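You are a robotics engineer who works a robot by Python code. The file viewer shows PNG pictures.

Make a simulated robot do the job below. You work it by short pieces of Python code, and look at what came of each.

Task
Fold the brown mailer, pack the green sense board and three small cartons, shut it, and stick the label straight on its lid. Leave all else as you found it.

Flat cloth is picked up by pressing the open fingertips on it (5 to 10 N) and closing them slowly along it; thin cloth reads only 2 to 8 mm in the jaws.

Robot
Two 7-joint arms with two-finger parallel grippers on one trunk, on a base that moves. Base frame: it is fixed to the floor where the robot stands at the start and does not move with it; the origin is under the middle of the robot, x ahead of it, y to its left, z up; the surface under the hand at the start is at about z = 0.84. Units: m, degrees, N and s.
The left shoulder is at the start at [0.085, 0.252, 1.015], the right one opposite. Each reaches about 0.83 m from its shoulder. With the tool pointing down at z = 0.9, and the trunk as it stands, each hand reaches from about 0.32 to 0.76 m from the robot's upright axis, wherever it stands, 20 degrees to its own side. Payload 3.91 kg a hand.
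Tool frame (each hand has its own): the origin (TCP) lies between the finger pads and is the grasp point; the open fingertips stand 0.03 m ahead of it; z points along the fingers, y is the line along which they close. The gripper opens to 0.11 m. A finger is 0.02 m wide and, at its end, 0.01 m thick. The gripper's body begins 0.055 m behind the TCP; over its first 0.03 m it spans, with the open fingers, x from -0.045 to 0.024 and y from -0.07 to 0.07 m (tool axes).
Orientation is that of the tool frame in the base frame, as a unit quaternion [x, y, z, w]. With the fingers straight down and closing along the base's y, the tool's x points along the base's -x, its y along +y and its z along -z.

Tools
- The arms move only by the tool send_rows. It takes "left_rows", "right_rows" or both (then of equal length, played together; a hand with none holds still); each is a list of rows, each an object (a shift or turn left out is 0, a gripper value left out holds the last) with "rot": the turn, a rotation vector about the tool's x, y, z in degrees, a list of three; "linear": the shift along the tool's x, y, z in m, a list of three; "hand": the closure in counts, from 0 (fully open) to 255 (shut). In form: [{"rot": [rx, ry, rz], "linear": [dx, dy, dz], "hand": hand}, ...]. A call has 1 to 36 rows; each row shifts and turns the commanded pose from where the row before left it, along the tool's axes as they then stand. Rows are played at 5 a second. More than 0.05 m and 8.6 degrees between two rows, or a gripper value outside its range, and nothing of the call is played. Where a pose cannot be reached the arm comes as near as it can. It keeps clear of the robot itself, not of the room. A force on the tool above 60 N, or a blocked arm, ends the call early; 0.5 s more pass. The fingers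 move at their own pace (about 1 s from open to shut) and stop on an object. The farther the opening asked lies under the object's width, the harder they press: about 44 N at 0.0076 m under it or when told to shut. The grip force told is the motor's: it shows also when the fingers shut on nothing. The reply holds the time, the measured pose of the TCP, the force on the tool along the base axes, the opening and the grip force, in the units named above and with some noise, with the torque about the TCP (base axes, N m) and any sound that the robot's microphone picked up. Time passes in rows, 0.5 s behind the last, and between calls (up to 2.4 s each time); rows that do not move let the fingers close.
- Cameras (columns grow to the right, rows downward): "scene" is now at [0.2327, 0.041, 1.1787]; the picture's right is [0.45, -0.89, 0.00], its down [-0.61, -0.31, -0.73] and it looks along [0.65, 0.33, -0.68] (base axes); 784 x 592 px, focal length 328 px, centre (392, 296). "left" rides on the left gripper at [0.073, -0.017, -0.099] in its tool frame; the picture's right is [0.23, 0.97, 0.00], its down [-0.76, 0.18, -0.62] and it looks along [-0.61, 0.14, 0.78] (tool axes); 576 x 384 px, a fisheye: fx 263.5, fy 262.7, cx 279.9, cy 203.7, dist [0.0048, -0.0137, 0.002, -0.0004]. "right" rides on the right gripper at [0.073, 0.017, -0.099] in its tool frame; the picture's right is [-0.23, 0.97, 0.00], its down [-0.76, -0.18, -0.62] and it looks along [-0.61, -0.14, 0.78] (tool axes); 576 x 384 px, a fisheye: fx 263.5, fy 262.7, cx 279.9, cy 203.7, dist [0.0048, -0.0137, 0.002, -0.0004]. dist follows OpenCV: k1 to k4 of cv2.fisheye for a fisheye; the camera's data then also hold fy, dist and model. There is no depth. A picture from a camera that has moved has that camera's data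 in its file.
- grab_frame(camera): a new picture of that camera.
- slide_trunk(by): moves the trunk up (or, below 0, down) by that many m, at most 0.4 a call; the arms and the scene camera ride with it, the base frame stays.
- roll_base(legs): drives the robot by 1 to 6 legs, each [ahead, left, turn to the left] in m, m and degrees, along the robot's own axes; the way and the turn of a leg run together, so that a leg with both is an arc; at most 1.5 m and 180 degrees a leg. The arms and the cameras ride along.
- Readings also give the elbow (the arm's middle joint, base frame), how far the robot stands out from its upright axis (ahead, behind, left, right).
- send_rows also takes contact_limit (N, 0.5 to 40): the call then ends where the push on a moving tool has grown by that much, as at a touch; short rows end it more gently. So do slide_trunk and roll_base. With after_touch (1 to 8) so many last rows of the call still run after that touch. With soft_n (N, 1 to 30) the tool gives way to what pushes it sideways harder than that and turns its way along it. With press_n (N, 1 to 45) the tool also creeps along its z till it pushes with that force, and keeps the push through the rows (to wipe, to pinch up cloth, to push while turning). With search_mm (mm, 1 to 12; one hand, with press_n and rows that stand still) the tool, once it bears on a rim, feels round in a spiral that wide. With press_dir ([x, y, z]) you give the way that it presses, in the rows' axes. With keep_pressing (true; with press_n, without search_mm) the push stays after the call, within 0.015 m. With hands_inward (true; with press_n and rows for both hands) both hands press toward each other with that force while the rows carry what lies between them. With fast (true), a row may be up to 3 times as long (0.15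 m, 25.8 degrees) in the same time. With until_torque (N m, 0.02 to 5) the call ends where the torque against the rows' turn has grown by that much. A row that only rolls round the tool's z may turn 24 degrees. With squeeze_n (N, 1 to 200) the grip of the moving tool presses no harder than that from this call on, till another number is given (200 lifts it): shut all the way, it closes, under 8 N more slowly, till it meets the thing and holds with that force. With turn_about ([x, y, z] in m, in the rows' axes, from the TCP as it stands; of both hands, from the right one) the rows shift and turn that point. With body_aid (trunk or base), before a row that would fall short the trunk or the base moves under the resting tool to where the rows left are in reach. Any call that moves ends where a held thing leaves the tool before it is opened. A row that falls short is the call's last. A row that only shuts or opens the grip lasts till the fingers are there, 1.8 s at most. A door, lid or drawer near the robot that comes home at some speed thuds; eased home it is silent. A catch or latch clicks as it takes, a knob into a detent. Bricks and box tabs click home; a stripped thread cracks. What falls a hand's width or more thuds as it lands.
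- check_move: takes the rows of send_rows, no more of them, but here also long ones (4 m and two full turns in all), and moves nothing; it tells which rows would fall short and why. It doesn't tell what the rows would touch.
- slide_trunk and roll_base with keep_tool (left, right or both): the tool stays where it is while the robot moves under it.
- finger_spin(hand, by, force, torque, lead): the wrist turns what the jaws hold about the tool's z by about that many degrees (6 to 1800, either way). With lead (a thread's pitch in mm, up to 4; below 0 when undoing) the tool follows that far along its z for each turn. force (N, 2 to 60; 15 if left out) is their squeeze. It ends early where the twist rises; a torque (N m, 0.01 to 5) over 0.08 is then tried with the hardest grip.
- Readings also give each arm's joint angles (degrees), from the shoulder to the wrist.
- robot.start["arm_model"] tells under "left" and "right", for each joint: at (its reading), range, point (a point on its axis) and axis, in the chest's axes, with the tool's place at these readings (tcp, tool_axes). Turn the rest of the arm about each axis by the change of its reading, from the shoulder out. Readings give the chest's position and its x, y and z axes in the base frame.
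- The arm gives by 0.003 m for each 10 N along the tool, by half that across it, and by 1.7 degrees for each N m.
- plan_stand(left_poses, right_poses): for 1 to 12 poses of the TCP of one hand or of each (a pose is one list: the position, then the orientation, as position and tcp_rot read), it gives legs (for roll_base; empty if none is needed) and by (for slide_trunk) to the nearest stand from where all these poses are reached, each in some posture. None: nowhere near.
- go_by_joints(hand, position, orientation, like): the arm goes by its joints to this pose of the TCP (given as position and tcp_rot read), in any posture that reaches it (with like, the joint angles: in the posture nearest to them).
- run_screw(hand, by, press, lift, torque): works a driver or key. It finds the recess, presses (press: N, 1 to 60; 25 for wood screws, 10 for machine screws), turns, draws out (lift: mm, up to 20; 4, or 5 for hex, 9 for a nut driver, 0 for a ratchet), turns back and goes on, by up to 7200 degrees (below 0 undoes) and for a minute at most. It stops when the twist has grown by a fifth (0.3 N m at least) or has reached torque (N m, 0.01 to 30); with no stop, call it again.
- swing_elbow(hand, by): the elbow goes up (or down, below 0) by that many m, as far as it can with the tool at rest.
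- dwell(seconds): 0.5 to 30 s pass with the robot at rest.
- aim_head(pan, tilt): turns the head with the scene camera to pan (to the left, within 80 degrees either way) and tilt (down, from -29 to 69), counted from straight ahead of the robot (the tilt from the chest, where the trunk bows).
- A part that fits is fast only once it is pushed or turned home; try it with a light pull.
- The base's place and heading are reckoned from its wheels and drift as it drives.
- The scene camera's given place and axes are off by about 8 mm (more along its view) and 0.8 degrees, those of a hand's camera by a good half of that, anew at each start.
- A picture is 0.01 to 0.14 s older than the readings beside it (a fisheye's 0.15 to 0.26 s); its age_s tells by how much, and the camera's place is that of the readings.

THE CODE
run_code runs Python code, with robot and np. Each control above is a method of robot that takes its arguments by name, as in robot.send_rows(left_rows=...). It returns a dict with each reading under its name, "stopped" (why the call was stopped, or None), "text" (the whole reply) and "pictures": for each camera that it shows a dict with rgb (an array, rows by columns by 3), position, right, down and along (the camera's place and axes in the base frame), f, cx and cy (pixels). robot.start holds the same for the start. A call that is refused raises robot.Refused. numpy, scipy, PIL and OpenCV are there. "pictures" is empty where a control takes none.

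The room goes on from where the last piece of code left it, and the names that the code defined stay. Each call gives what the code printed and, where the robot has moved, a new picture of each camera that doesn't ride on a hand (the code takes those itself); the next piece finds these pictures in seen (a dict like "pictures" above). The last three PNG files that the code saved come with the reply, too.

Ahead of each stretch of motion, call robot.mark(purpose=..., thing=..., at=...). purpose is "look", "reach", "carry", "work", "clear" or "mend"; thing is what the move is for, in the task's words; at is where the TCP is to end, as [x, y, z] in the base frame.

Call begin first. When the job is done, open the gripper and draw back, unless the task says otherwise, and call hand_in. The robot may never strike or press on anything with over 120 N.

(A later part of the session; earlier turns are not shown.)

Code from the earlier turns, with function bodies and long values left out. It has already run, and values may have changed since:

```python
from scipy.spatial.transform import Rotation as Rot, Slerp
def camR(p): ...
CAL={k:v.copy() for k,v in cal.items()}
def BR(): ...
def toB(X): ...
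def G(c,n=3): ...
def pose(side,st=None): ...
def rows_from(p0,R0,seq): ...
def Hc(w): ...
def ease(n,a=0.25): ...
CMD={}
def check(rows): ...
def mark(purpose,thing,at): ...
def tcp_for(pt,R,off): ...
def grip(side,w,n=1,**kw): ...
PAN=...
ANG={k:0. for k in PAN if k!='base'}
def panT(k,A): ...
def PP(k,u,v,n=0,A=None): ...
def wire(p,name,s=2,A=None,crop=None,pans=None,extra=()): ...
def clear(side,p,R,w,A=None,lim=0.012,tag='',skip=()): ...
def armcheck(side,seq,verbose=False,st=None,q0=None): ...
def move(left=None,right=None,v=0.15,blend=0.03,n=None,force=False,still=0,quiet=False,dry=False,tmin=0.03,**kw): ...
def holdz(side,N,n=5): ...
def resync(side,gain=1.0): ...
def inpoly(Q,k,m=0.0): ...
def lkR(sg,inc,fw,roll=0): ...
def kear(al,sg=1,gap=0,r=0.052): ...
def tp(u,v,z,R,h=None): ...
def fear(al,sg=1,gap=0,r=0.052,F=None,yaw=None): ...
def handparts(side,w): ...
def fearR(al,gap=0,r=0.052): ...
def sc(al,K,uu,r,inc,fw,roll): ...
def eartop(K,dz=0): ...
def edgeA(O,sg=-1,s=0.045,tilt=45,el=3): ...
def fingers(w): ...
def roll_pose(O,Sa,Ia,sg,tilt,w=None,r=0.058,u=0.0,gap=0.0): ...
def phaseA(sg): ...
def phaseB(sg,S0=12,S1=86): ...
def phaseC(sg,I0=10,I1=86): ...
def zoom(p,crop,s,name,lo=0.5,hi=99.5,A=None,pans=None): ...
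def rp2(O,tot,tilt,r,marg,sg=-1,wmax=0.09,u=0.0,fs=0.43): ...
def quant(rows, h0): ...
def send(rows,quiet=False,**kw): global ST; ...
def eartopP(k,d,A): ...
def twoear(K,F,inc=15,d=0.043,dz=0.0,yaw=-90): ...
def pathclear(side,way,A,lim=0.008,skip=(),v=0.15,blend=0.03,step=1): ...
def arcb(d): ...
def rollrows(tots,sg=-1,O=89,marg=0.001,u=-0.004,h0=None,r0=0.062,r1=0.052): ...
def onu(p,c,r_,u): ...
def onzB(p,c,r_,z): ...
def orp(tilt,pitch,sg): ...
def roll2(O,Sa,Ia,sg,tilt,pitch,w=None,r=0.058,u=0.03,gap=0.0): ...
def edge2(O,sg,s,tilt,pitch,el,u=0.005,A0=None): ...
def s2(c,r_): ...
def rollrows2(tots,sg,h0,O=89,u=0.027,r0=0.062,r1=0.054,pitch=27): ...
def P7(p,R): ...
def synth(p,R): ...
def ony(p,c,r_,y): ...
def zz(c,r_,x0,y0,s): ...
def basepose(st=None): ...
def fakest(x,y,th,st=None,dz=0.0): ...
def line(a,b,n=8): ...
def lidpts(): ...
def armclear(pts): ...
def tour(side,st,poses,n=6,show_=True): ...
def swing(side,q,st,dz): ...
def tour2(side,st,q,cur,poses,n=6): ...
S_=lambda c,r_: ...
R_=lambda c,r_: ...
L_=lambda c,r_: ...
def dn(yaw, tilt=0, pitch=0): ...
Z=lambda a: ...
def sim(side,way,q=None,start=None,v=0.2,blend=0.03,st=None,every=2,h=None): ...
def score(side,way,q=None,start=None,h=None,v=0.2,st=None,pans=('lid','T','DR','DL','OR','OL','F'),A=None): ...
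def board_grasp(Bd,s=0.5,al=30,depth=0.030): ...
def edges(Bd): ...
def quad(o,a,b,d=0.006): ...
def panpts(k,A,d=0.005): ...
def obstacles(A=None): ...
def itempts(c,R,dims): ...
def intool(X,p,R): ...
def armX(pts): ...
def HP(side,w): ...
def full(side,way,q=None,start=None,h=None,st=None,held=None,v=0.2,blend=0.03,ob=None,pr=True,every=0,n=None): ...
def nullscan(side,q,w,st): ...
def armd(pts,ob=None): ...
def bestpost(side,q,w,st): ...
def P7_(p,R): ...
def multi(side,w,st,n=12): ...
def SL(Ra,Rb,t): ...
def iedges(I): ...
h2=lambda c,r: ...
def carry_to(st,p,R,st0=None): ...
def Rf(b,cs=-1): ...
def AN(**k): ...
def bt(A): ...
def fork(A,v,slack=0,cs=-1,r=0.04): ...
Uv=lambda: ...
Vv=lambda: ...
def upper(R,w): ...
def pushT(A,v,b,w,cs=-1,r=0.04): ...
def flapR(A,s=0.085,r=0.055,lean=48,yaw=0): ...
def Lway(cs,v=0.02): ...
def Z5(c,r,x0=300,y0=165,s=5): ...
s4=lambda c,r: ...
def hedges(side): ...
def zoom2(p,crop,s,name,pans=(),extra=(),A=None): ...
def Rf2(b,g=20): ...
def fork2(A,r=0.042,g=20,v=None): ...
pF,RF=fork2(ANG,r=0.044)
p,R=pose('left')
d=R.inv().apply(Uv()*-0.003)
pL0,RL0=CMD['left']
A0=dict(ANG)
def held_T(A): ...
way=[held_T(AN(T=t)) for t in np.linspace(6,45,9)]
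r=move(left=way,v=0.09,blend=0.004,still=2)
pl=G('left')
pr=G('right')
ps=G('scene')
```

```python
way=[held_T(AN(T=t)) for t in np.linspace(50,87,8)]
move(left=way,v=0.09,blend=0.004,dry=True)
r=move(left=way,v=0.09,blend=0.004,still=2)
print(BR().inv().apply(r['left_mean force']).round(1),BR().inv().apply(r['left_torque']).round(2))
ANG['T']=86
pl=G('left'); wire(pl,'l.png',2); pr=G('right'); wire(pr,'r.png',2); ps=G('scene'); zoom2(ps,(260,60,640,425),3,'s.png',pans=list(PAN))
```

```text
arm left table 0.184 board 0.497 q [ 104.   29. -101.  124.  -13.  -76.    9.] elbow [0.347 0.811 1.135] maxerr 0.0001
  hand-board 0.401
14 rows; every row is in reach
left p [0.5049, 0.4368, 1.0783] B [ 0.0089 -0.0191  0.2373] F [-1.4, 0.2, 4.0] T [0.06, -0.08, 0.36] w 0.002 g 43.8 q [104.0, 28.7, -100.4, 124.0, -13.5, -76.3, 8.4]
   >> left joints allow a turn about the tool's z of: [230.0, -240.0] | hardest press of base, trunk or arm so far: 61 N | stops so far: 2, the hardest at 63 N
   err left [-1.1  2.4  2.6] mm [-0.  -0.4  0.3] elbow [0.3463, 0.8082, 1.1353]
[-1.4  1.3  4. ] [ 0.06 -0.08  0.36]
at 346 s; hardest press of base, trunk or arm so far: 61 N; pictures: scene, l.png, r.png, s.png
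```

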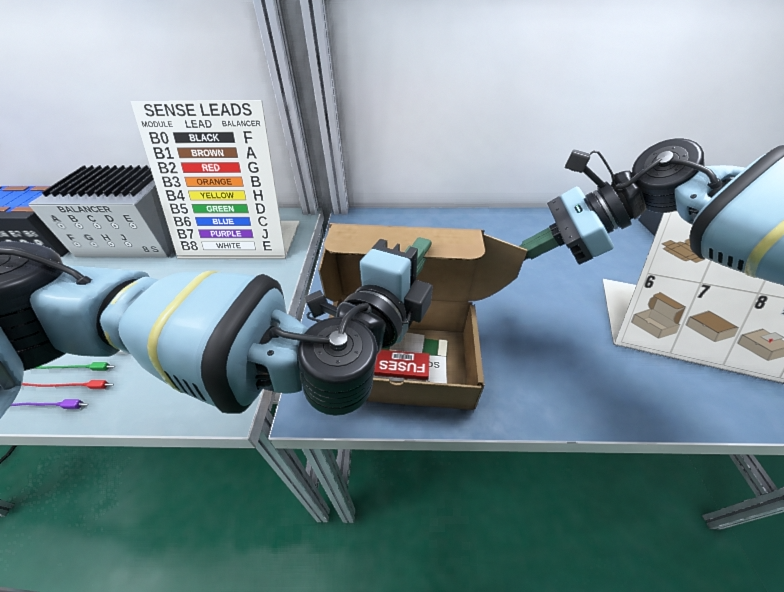

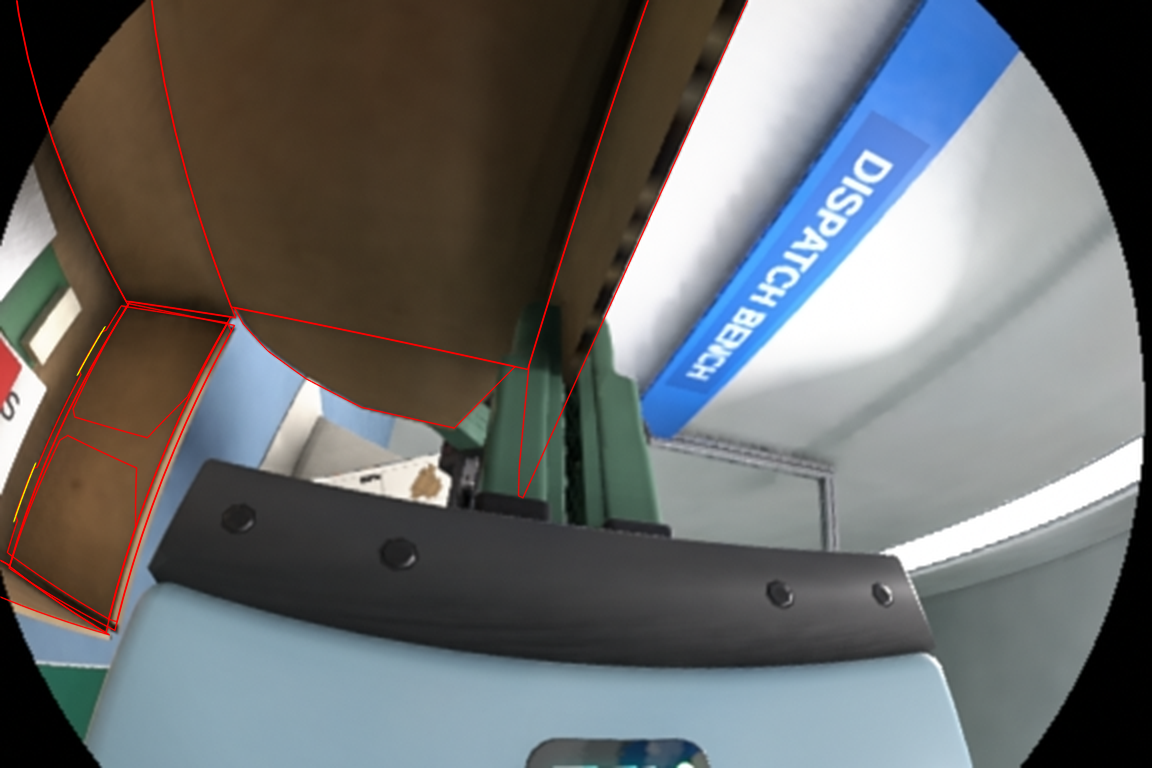

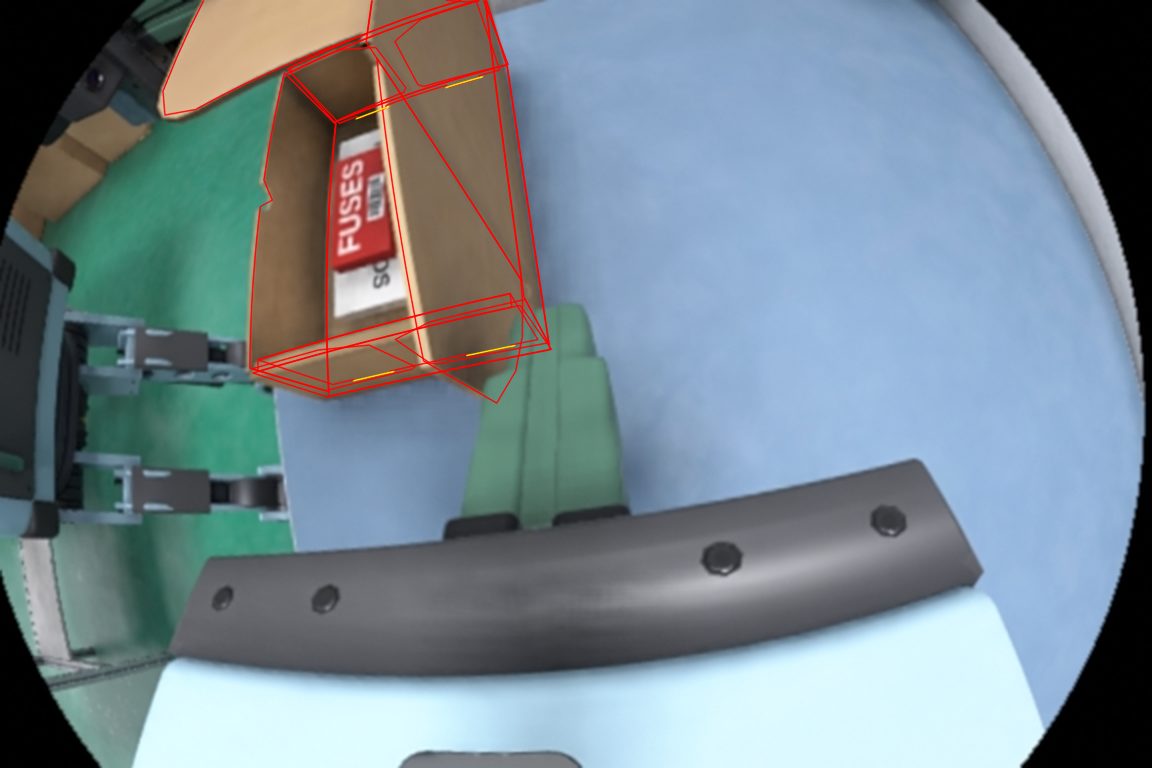

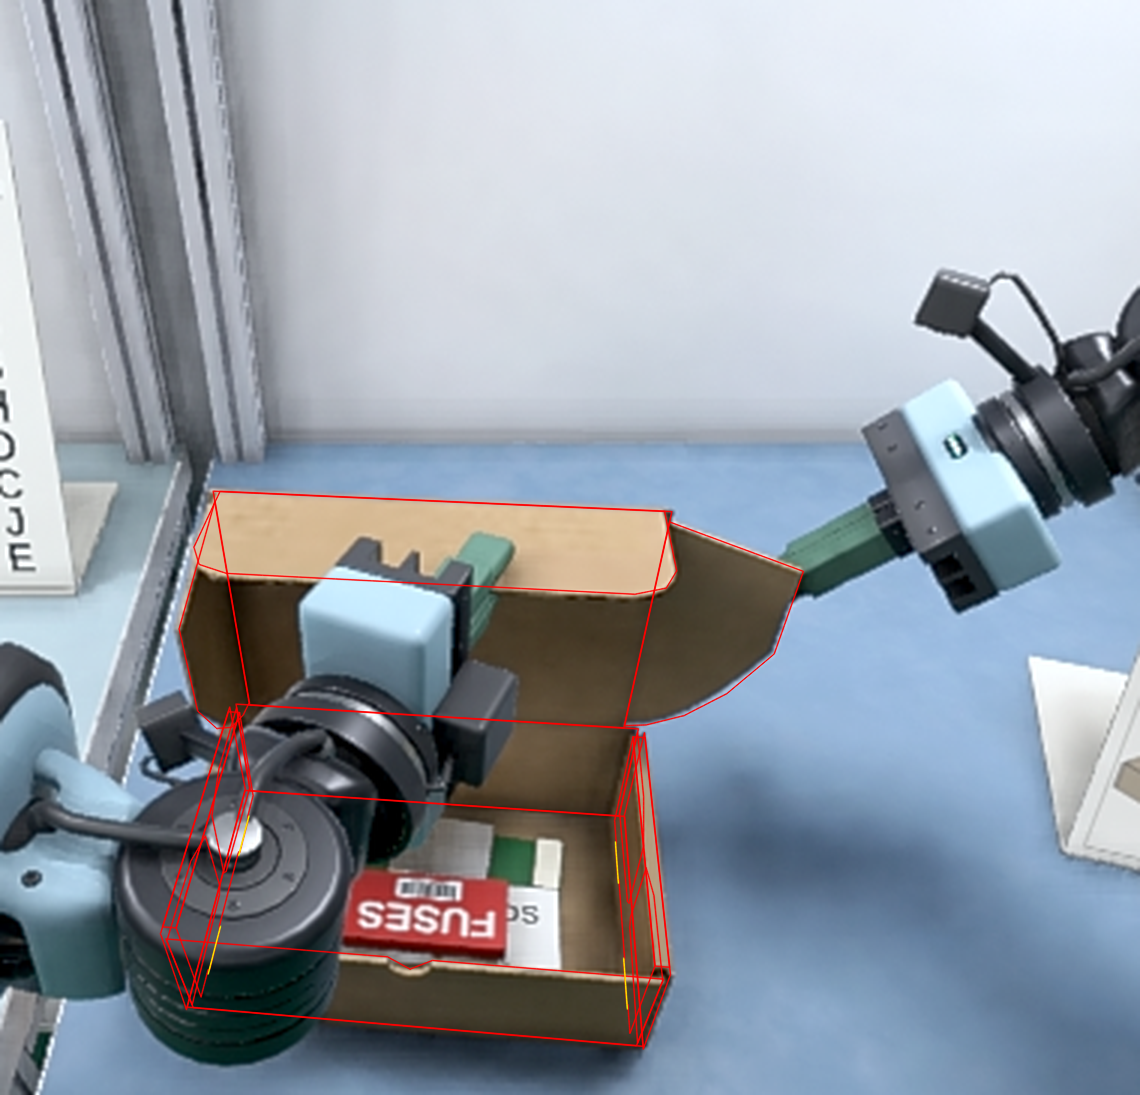

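```python
def flapR(A,s=0.085,r=0.055,lean=48):
    # leading tip corner stays over one point of the flap
    R=BR()*dn(-90,-lean); Rp,tp=panT('DR',A); n=-Rp[:,2]; f=np.concatenate(fingers(0.0)); f=f[f[:,2]>0.015]
    c=np.array([0.01,-0.01,0.03]); c[1]*=np.sign(R.apply([0,1,0])@Uv())
    p=tcp_for(Rp@np.array([0.158+s,-0.1135-r,0])+tp,R,c); d=((p+R.apply(f)-tp)@n).min()
    return p+n*(0.001-d),R
for a in(0,15,30,45,60,75,93):
    w=flapR(AN(DR=a)); print(a,toB(w[0]).round(4),end=' '); clear('right',*w,0.0,AN(DR=a),lim=0.02)
way=[flapR(AN(DR=a)) for a in np.linspace(0,48,7)]
mark('work','right dust flap of the mailer',flapR(AN(DR=93))[0])
r=move(right=way,v=0.045,blend=0.004,still=2)
print('R',BR().inv().apply(r['right_mean force']).round(1),'L',BR().inv().apply(r['left_mean force']).round(1),BR().inv().apply(r['left_torque']).round(2))
ANG['DR']=48
pl=G('left'); wire(pl,'l.png',2); pr=G('right'); wire(pr,'r.png',2); ps=G('scene'); zoom2(ps,(260,60,640,425),3,'s.png',pans=list(PAN))
```

```text
0 [ 0.0933 -0.1975  0.1776]  right f+/DR 11, f-/DR 1
15 [ 0.079  -0.1959  0.1775]  right f+/DR 11, f-/DR 1
30 [ 0.0657 -0.1906  0.1775]  right f+/DR 10, f-/DR 1
45 [ 0.0541 -0.1821  0.1775]  right f+/DR 8, f-/DR 1
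60 [ 0.0452 -0.1709  0.1775]  right f+/DR 6, f-/DR 1
75 [ 0.0394 -0.1577  0.1775]  right f+/DR 4, f-/DR 1
93 [ 0.0373 -0.1417  0.1775]  right f+/DR 1, f-/DR 2
right p [0.5419, 0.2731, 1.0166] B [ 0.0524 -0.1812  0.1756] F [1.4, -2.3, 0.3] T [-0.05, -0.01, -0.03] w 0.0 g 16.0 q [106.6, 43.8, -88.2, 83.6, -52.3, 59.3, -62.4]
   >> right joints allow a turn about the tool's z of: [270.0, -110.0] | hardest press of base, trunk or arm so far: 61 N | stops so far: 2, the hardest at 63 N
   err right [ 0.3 -1.2 -1.9] mm [ 0.2 -0.1 -0.1] elbow [0.275, -0.0341, 1.156]
R [ 0.7 -2.7  0.5] L [-2.2  2.3  4.5] [ 0.04 -0.14  0.18]
at 348 s; hardest press of base, trunk or arm so far: 61 N; pictures: scene, l.png, r.png, s.png
```

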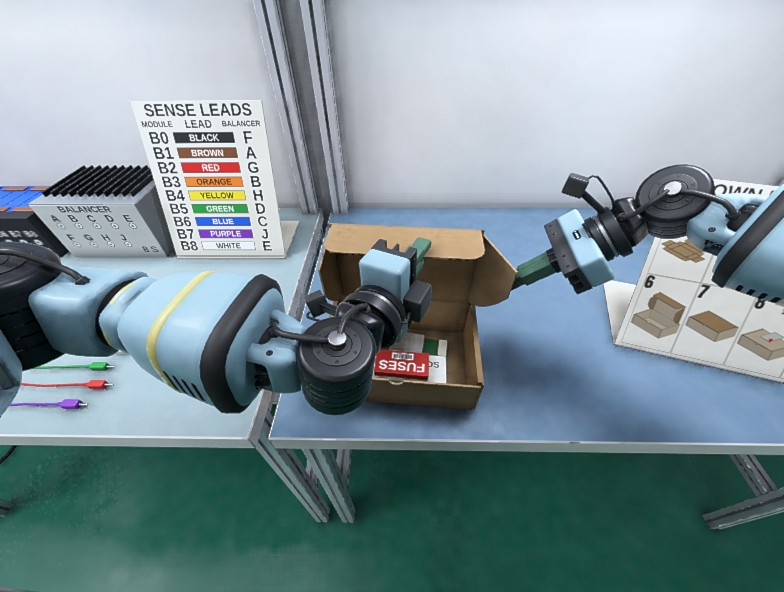

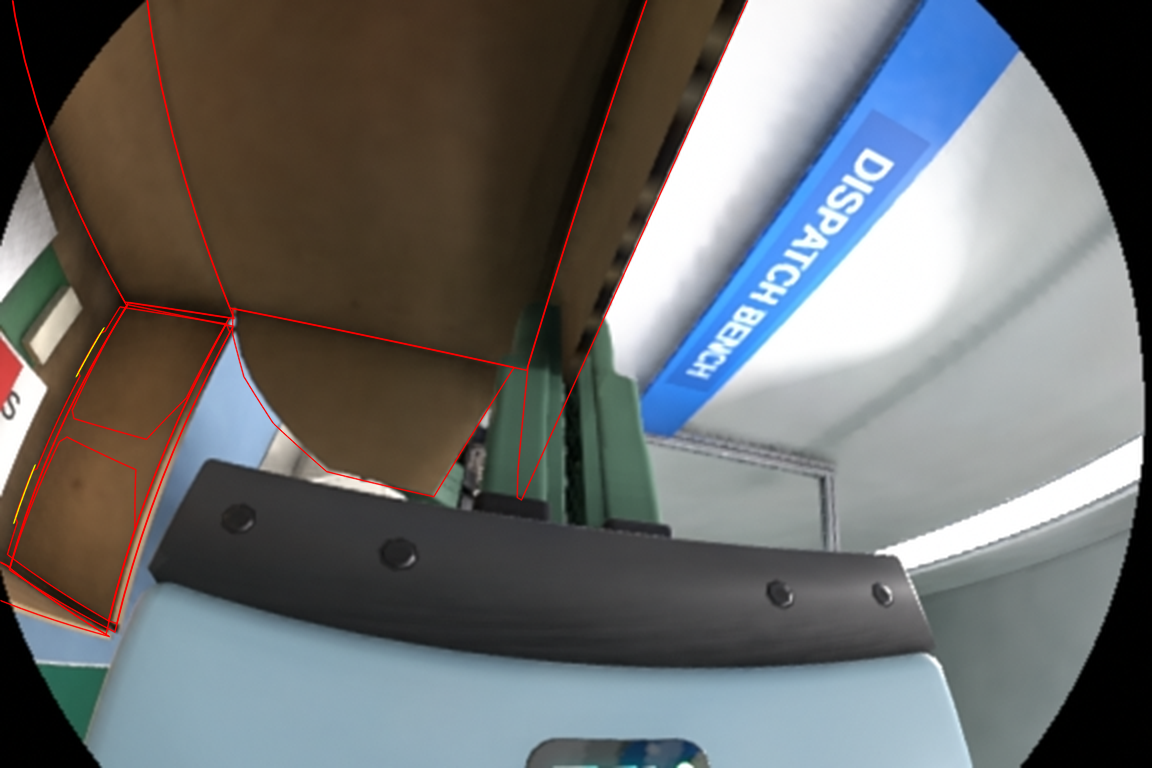

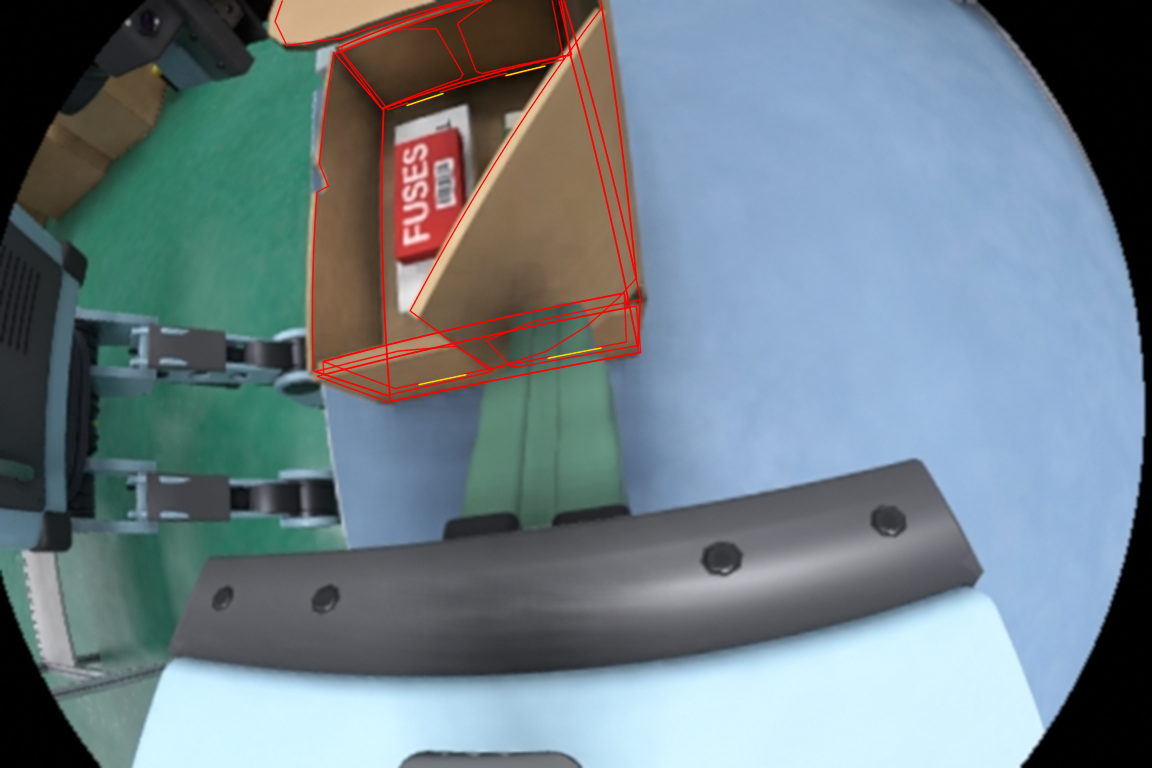

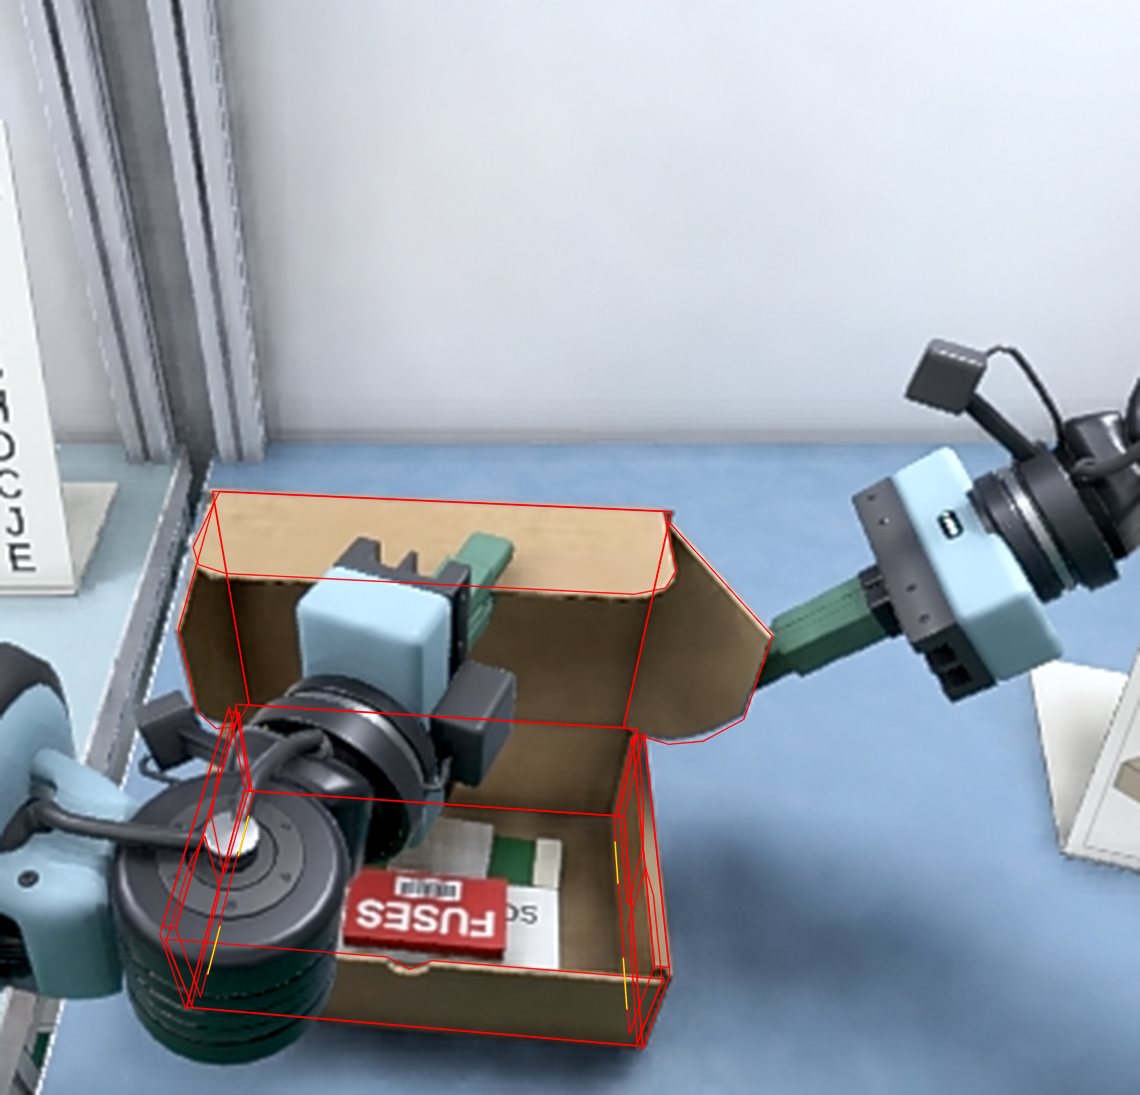

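```python
way=[flapR(AN(DR=a)) for a in np.linspace(55,93,7)]
r=move(right=way,v=0.045,blend=0.004,still=2)
print('R',BR().inv().apply(r['right_mean force']).round(1),'L',BR().inv().apply(r['left_mean force']).round(1),BR().inv().apply(r['left_torque']).round(2))
ANG['DR']=92
pl=G('left'); wire(pl,'l.png',2); pr=G('right'); wire(pr,'r.png',2); ps=G('scene'); zoom2(ps,(300,180,560,425),4.5,'s.png',pans=list(PAN))
```

```text
right p [0.5276, 0.3143, 1.0176] B [ 0.0365 -0.1406  0.1766] F [-0.4, -2.2, -1.5] T [-0.08, 0.01, 0.02] w 0.0 g 16.2 q [107.6, 41.7, -89.5, 88.9, -55.9, 54.9, -55.4]
   >> right joints allow a turn about the tool's z of: [270.0, -120.0] | hardest press of base, trunk or arm so far: 61 N | stops so far: 2, the hardest at 63 N
   err right [-0.8  1.1 -0.9] mm [-0.4 -0.1 -0.1] elbow [0.2855, -0.0203, 1.16]
R [ 0.4 -2.4 -1.6] L [-1.4  2.1  4.4] [ 0.09 -0.12  0.18]
at 350 s; hardest press of base, trunk or arm so far: 61 N; pictures: scene, l.png, r.png, s.png
```

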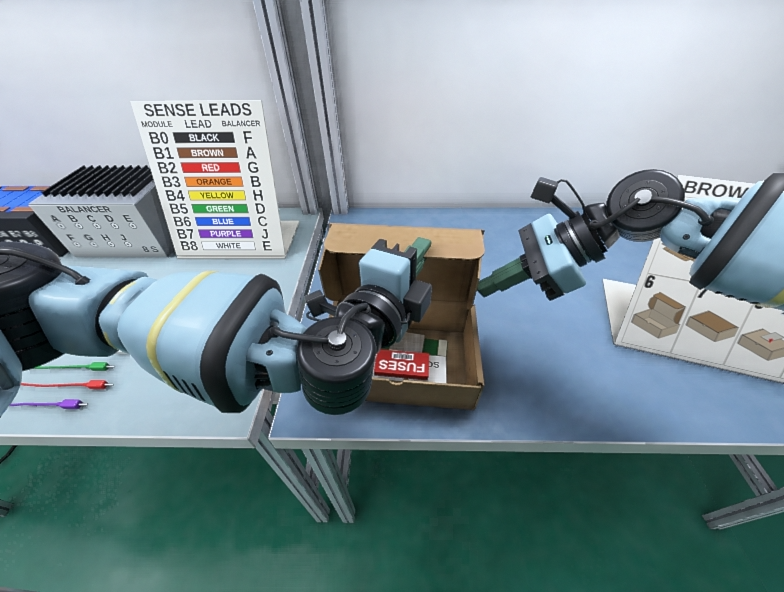

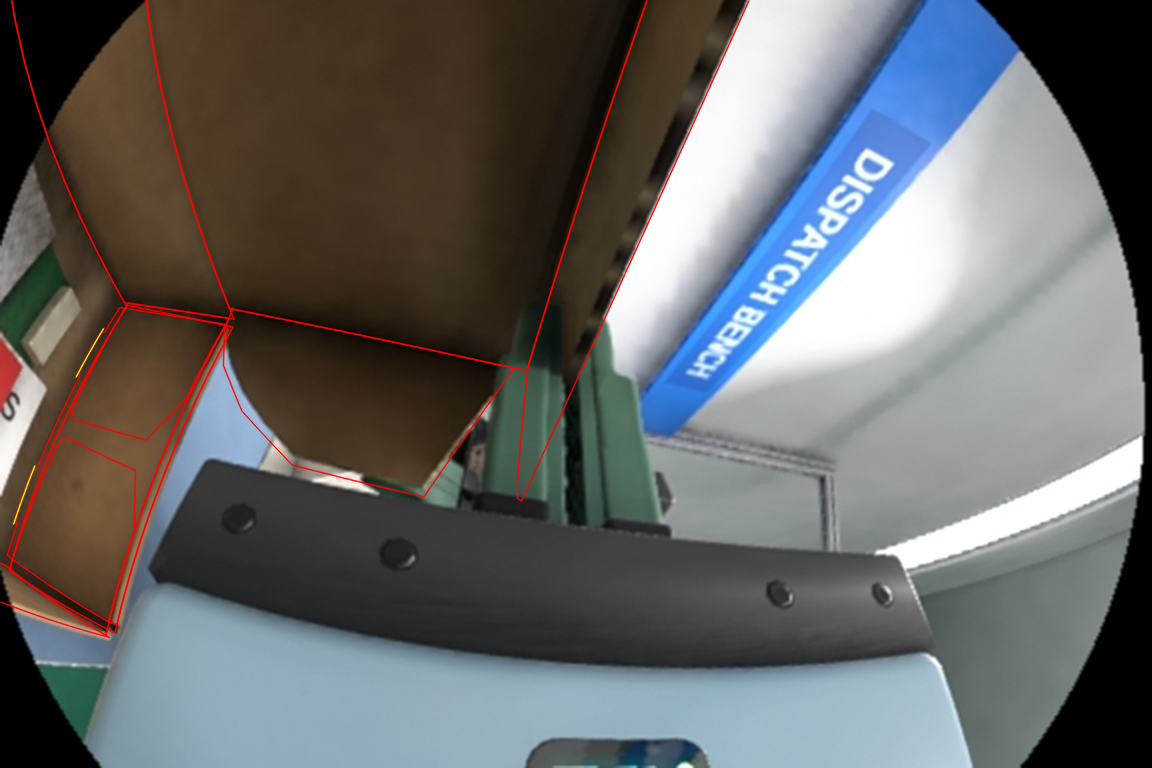

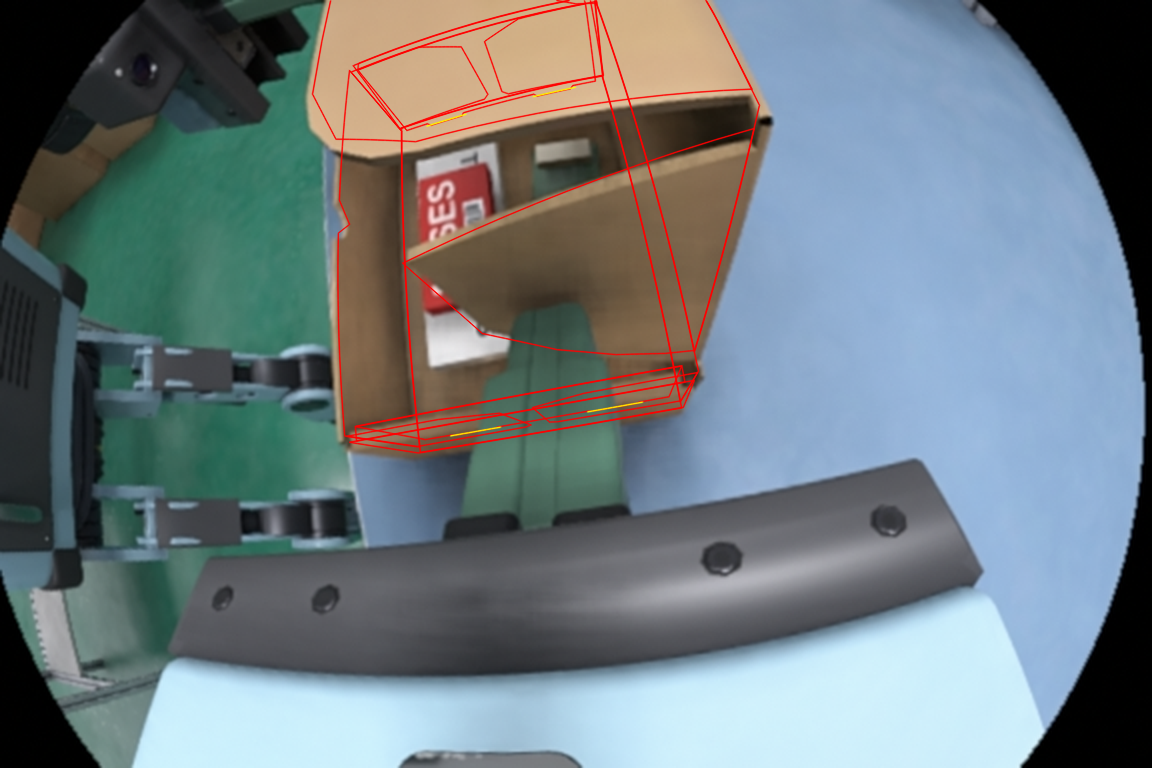

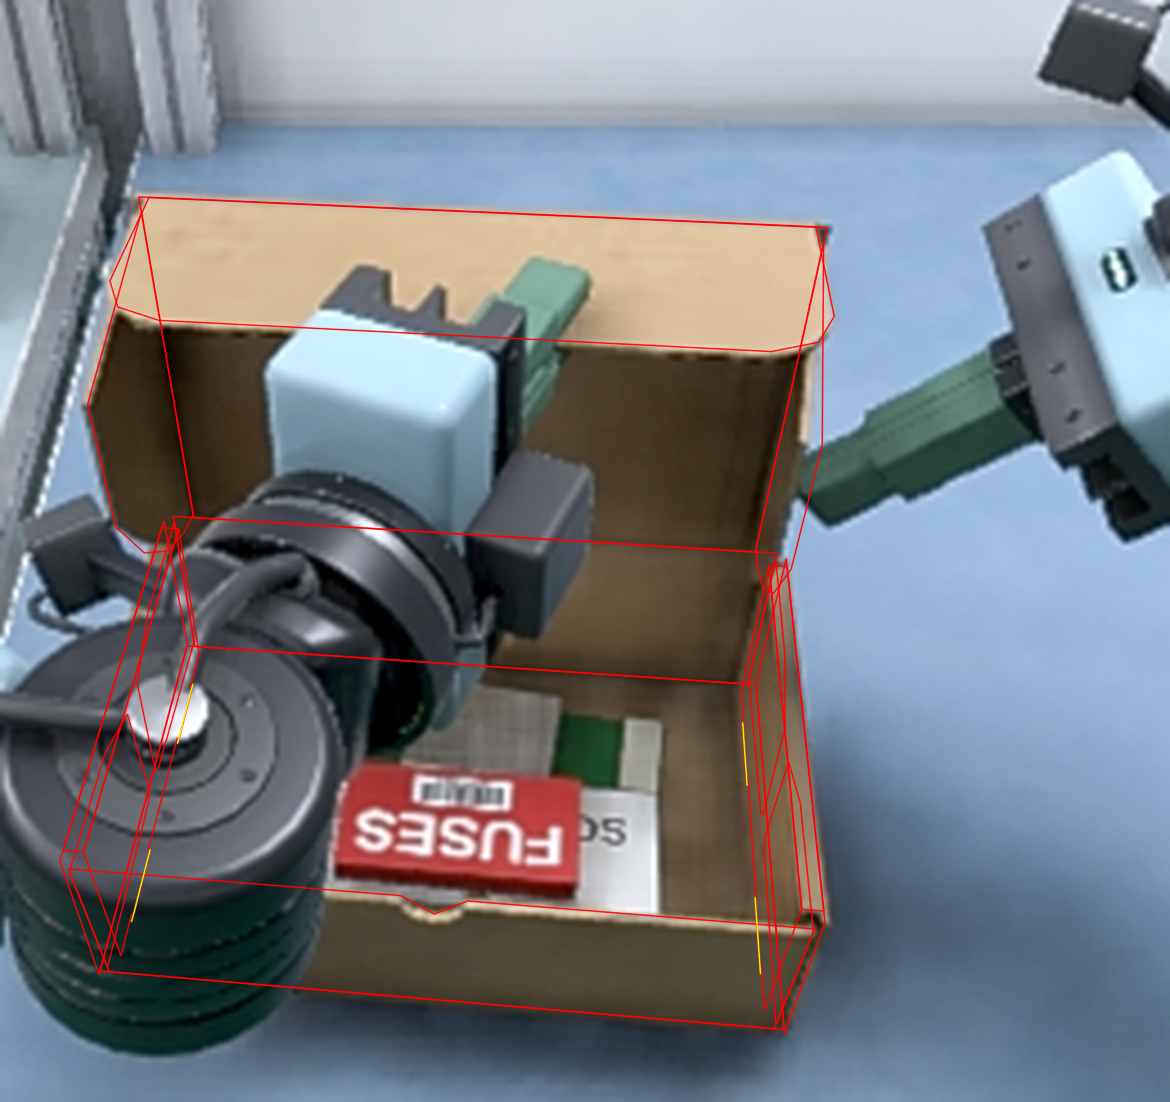

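```python
p,R=pose('left'); f,sg=upper(R,0.002); Rp,tp=panT('T',ANG); cq=(p+R.apply([0.01,sg*0.001,0.03])-tp)@Rp; print('corner on tuck',cq.round(4),'r',cq[0]-0.311,sg)
RC,VC=cq[0]-0.311,cq[1]
def pushT2(A,b,w,rc=None):
    R=Rf2(b); f=fingers(w)[0 if sg>0 else 1]; Rp,tp=panT('T',A); n=-Rp[:,2]
    p=tcp_for(Rp@np.array([0.311+(rc or RC),VC,0])+tp,R,[0.01,sg*w/2,0.03]); Q=(p+R.apply(f)-tp)@Rp; d=(-Q[inpoly(Q,'T'),2]).min()
    return p+n*(0.001-d),R,Hc(w)
KEY=np.array([(2.6,84,84,0.012),(6,88,83,0.024),(12,92,79,0.044),(20,96,72,0.062),(30,99,65,0.07),(44.5,102,57,0.07),(55,104,50,0.07),(64.5,105,45,0.07),(72,101,42,0.07)])
def key(l): return [np.interp(l,KEY[:,0],KEY[:,i]) for i in(1,2,3)]
def Lp(l): t,b,w=key(l); return pushT2(AN(lid=l,T=t),b,w)
def Rp_(l): return flapR(AN(lid=l,DR=92))+(255,)
for l in(2.6,6,12,20,30,37,44.5,55,64.5,72):
    t,b,w=key(l); A=AN(lid=l,T=t); a=Lp(l); print(l,toB(a[0]).round(3),'tuck tip',toB(PP('T',0.383,0,A=A)).round(3),end=' '); clear('left',a[0],a[1],w,A,lim=0.025)
    if l<46: a=Rp_(l); print('      ',toB(a[0]).round(3),end=' '); clear('right',a[0],a[1],0,A,lim=0.02)
def play(left=None,right=None,still=0,dry=False,**kw):
    rows={}; S={'left':left,'right':right}
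    for s,q in S.items():
        if q: rows[s+'_rows']=rows_from(*CMD[s],q)+[{'linear':[0,0,0]} for i in range(still)]
    t=check(rows); arm={s:armcheck(s,q,dry)[:2] for s,q in S.items() if q}
    if dry: print(t,arm); return
    assert 'every row is in reach' in t and min(min(a) for a in arm.values())>0.025,(t,arm)
    r=send(rows,**kw)
    for s,q in S.items():
        if q:
            CMD[s]=q[-1][:2]; p,R=pose(s); print('   err',s,(1e3*BR().inv().apply(p-CMD[s][0])).round(1),'F',BR().inv().apply(r[s+'_mean force'] if r.get(s+'_mean force') is not None else r[s+'_force']).round(1))
            resync(s,1.0 if r['stopped'] else 0.4)
    return r
ls=2.6+(44.5-2.6)*ease(16)
play([Lp(l) for l in ls],[Rp_(l) for l in ls],dry=True)
```

```text
corner on tuck [ 0.3525 -0.0201 -0.0012] r 0.04147305190732736 1
2.6 [ 0.009 -0.019  0.236] tuck tip [ 0.011 -0.     0.24 ]  left f+/T 1, f-/T 11
       [ 0.037 -0.142  0.177]  right f+/DR 1, f-/DR 1
6 [-0.001 -0.019  0.224] tuck tip [0.001 0.    0.231]  left f+/T 1, f-/T 18
       [ 0.032 -0.142  0.174]  right f+/DR 1, f-/DR 1
12 [-0.019 -0.019  0.208] tuck tip [-0.013  0.     0.216]  left f+/T 1
       [ 0.024 -0.142  0.167]  right f+/DR 1, f-/DR 1
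20 [-0.042 -0.019  0.191] tuck tip [-0.03  -0.     0.197]  left f+/T 1
       [ 0.014 -0.142  0.157]  right f+/DR 1, f-/DR 1
30 [-0.066 -0.019  0.173] tuck tip [-0.046 -0.     0.173]  left f+/T 1
       [ 0.004 -0.142  0.143]  right f+/DR 1, f-/DR 1
37 [-0.079 -0.019  0.162] tuck tip [-0.055  0.     0.155]  left f+/T 1
       [-0.001 -0.142  0.131]  right f+/DR 1, f-/DR 1
44.5 [-0.091 -0.019  0.149] tuck tip [-0.062  0.     0.135]  left f+/T 1, f-/F 15
       [-0.005 -0.142  0.119]  right f+/DR 1, f+/OR 12, f+/SR 12, f+/IR 14, f-/DR 1, f-/OR 12, f-/SR 12, f-/IR 14
55 [-0.106 -0.019  0.13 ] tuck tip [-0.068 -0.     0.107]  left f+/T 1, f-/F 22
64.5 [-0.115 -0.019  0.11 ] tuck tip [-0.069 -0.     0.082]  left f+/T 1
72 [-0.122 -0.019  0.094] tuck tip [-0.073  0.     0.062]  left f+/F 16, f+/lid 22, f+/T 1
  arm left table 0.184 board 0.503 q [ 98.  28. -98. 136.  12. -85.  11.] elbow [0.342 0.808 1.102] maxerr 0.0001
  arm right table 0.186 board 0.165 q [102.  46. -93.  98. -60.  47. -55.] elbow [ 0.265 -0.042  1.137] maxerr 0.0001
every row is in reach {'left': (np.float64(0.18408004687627755), np.float64(0.5026082863484083)), 'right': (np.float64(0.18613386792812642), np.float64(0.16450117136395764))}
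at 350 s; hardest press of base, trunk or arm so far: 61 N; pictures: scene
```

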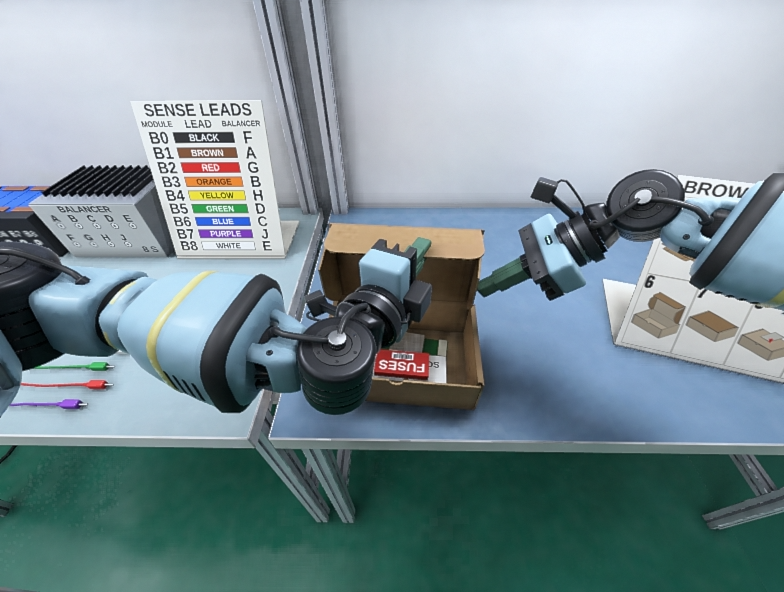

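```python
mark('work','lid of the mailer',Lp(72)[0])
grip('left',0.012,quiet=True); resync('left',0.4)
ls=2.6+(30-2.6)*ease(13)
r=play([Lp(l) for l in ls],[Rp_(l) for l in ls],still=2)
ANG.update(lid=30,T=99,DR=94)
pl=G('left'); wire(pl,'l.png',2); pr=G('right'); wire(pr,'r.png',2); ps=G('scene'); zoom2(ps,(300,200,560,445),4.5,'s.png',pans=list(PAN))
```

```text
left p [0.4307, 0.4405, 1.0134] B [-0.0654 -0.0184  0.1724] F [-1.3, 0.9, 4.2] T [0.0, -0.2, 0.04] w 0.0699 g 1.7 q [99.5, 28.7, -98.3, 134.4, 5.1, -83.9, 9.1]
right p [0.495, 0.3123, 0.9827] B [ 0.004  -0.1439  0.1417] F [0.0, -1.5, 1.6] T [0.04, 0.0, -0.01] w 0.0 g 16.1 q [103.9, 45.6, -90.8, 96.5, -59.0, 49.4, -54.4]
   >> left joints allow a turn about the tool's z of: [250.0, -230.0] | right joints allow a turn about the tool's z of: [270.0, -120.0] | hardest press of base, trunk or arm so far: 61 N | stops so far: 2, the hardest at 63 N
   err left [ 0.1  0.9 -1. ] F [-1.5  0.8  4. ]
   err right [-0.4 -1.7 -0.9] F [-0.7 -1.2  0.9]
at 354 s; hardest press of base, trunk or arm so far: 61 N; pictures: scene, l.png, r.png, s.png
```

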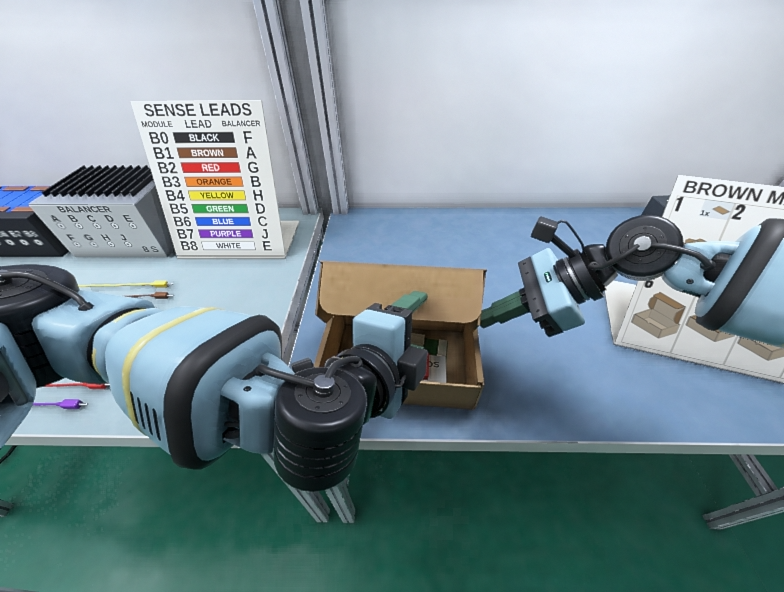

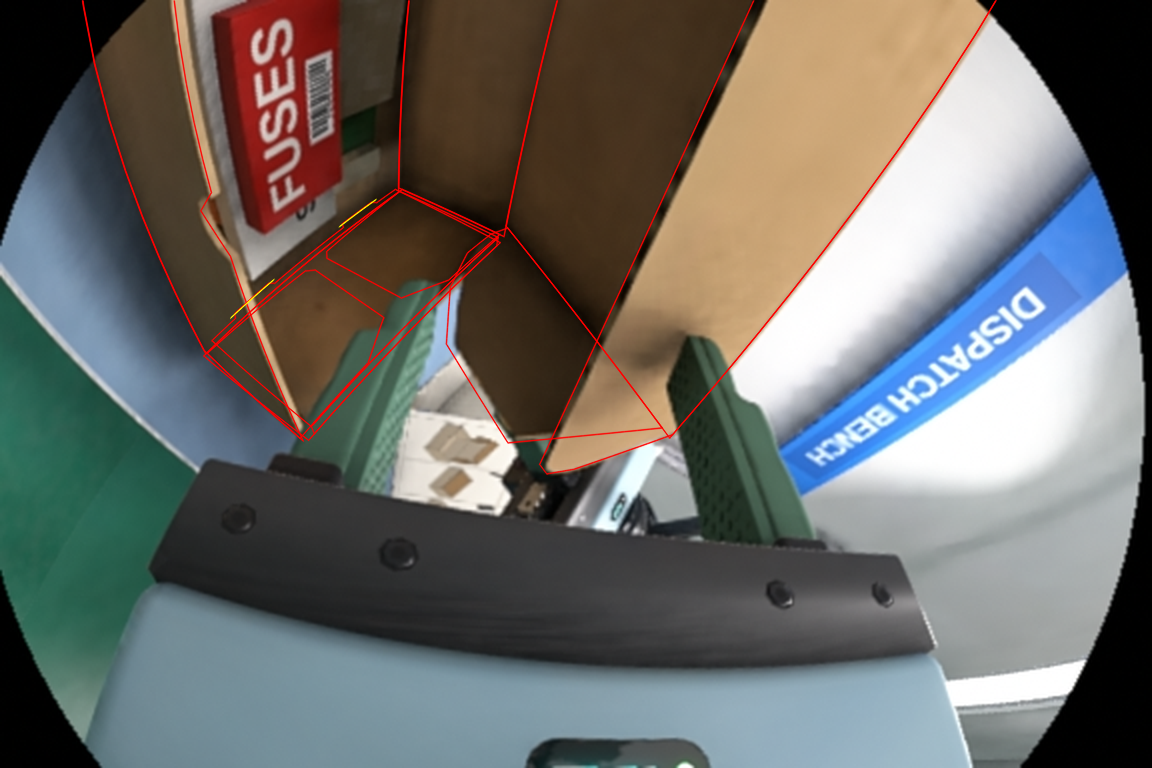

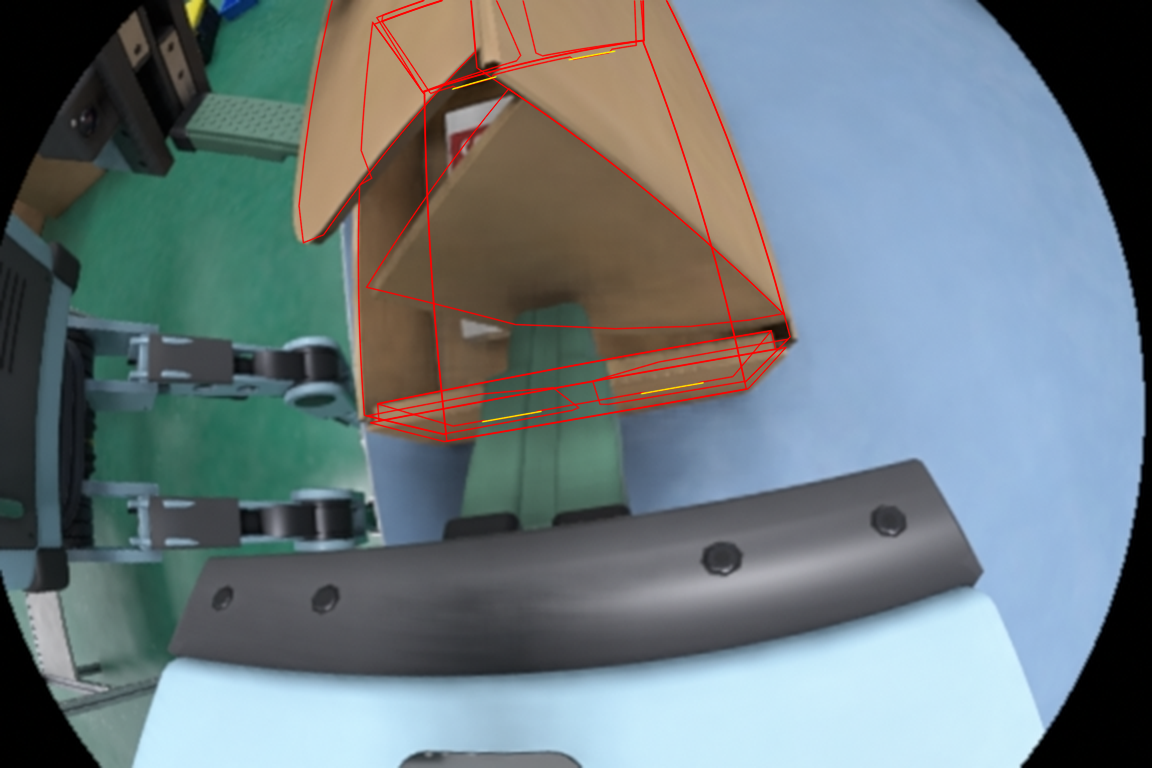

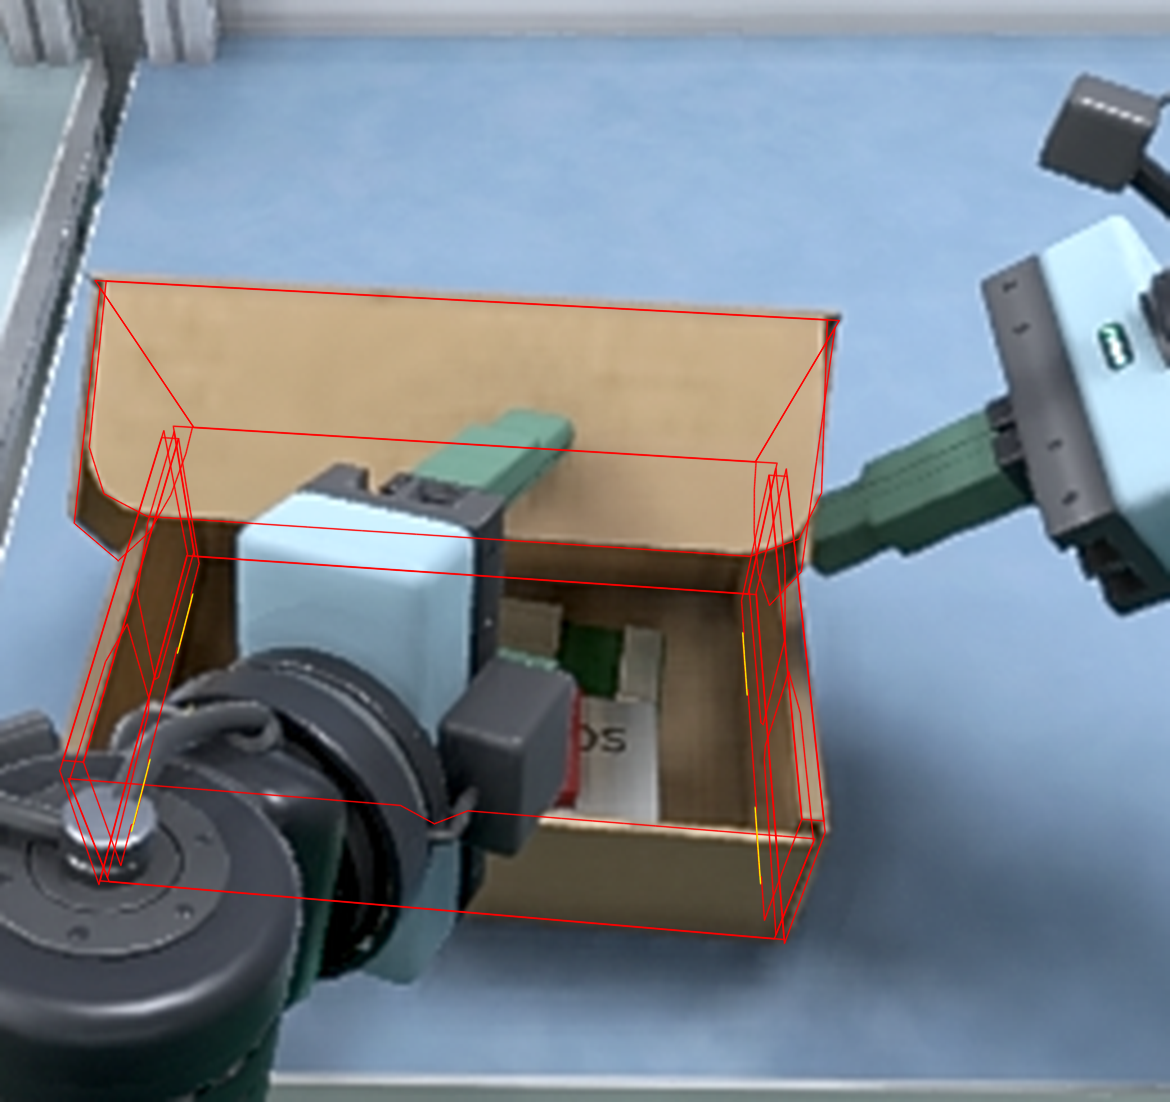

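```python
ls=30+(45.5-30)*ease(9)
r=play([Lp(l) for l in ls],[Rp_(l) for l in ls],still=2,contact_limit=6)
ANG.update(lid=45.5,T=102,DR=94)
pl=G('left'); wire(pl,'l.png',2); pr=G('right'); wire(pr,'r.png',2); ps=G('scene'); zoom2(ps,(300,200,560,445),4.5,'s.png'); zoom2(ps,(300,200,560,445),4.5,'s2.png',pans=['T','lid','DL','DR','F'])
```

```text
left p [0.4047, 0.4405, 0.9898] B [-0.0914 -0.0194  0.1488] F [-2.4, 0.4, 2.9] T [-0.01, -0.17, 0.01] w 0.0698 g 0.7 q [97.8, 28.2, -97.8, 136.1, 12.2, -84.9, 10.9]
right p [0.4859, 0.3135, 0.9584] B [-0.0052 -0.1431  0.1174] F [-0.9, -1.0, 0.5] T [0.02, 0.01, 0.02] w 0.0 g 16.6 q [101.2, 46.0, -91.7, 97.7, -60.7, 46.9, -55.2]
   >> left joints allow a turn about the tool's z of: [250.0, -220.0] | right joints allow a turn about the tool's z of: [280.0, -120.0] | hardest press of base, trunk or arm so far: 61 N | stops so far: 2, the hardest at 63 N
   err left [ 0.7 -0.2  2.1] F [-2.1  0.4  3. ]
   err right [ 0.6 -1.   0.2] F [-0.9 -1.4  0.5]
at 356 s; hardest press of base, trunk or arm so far: 61 N; pictures: scene, r.png, s.png, s2.png
```

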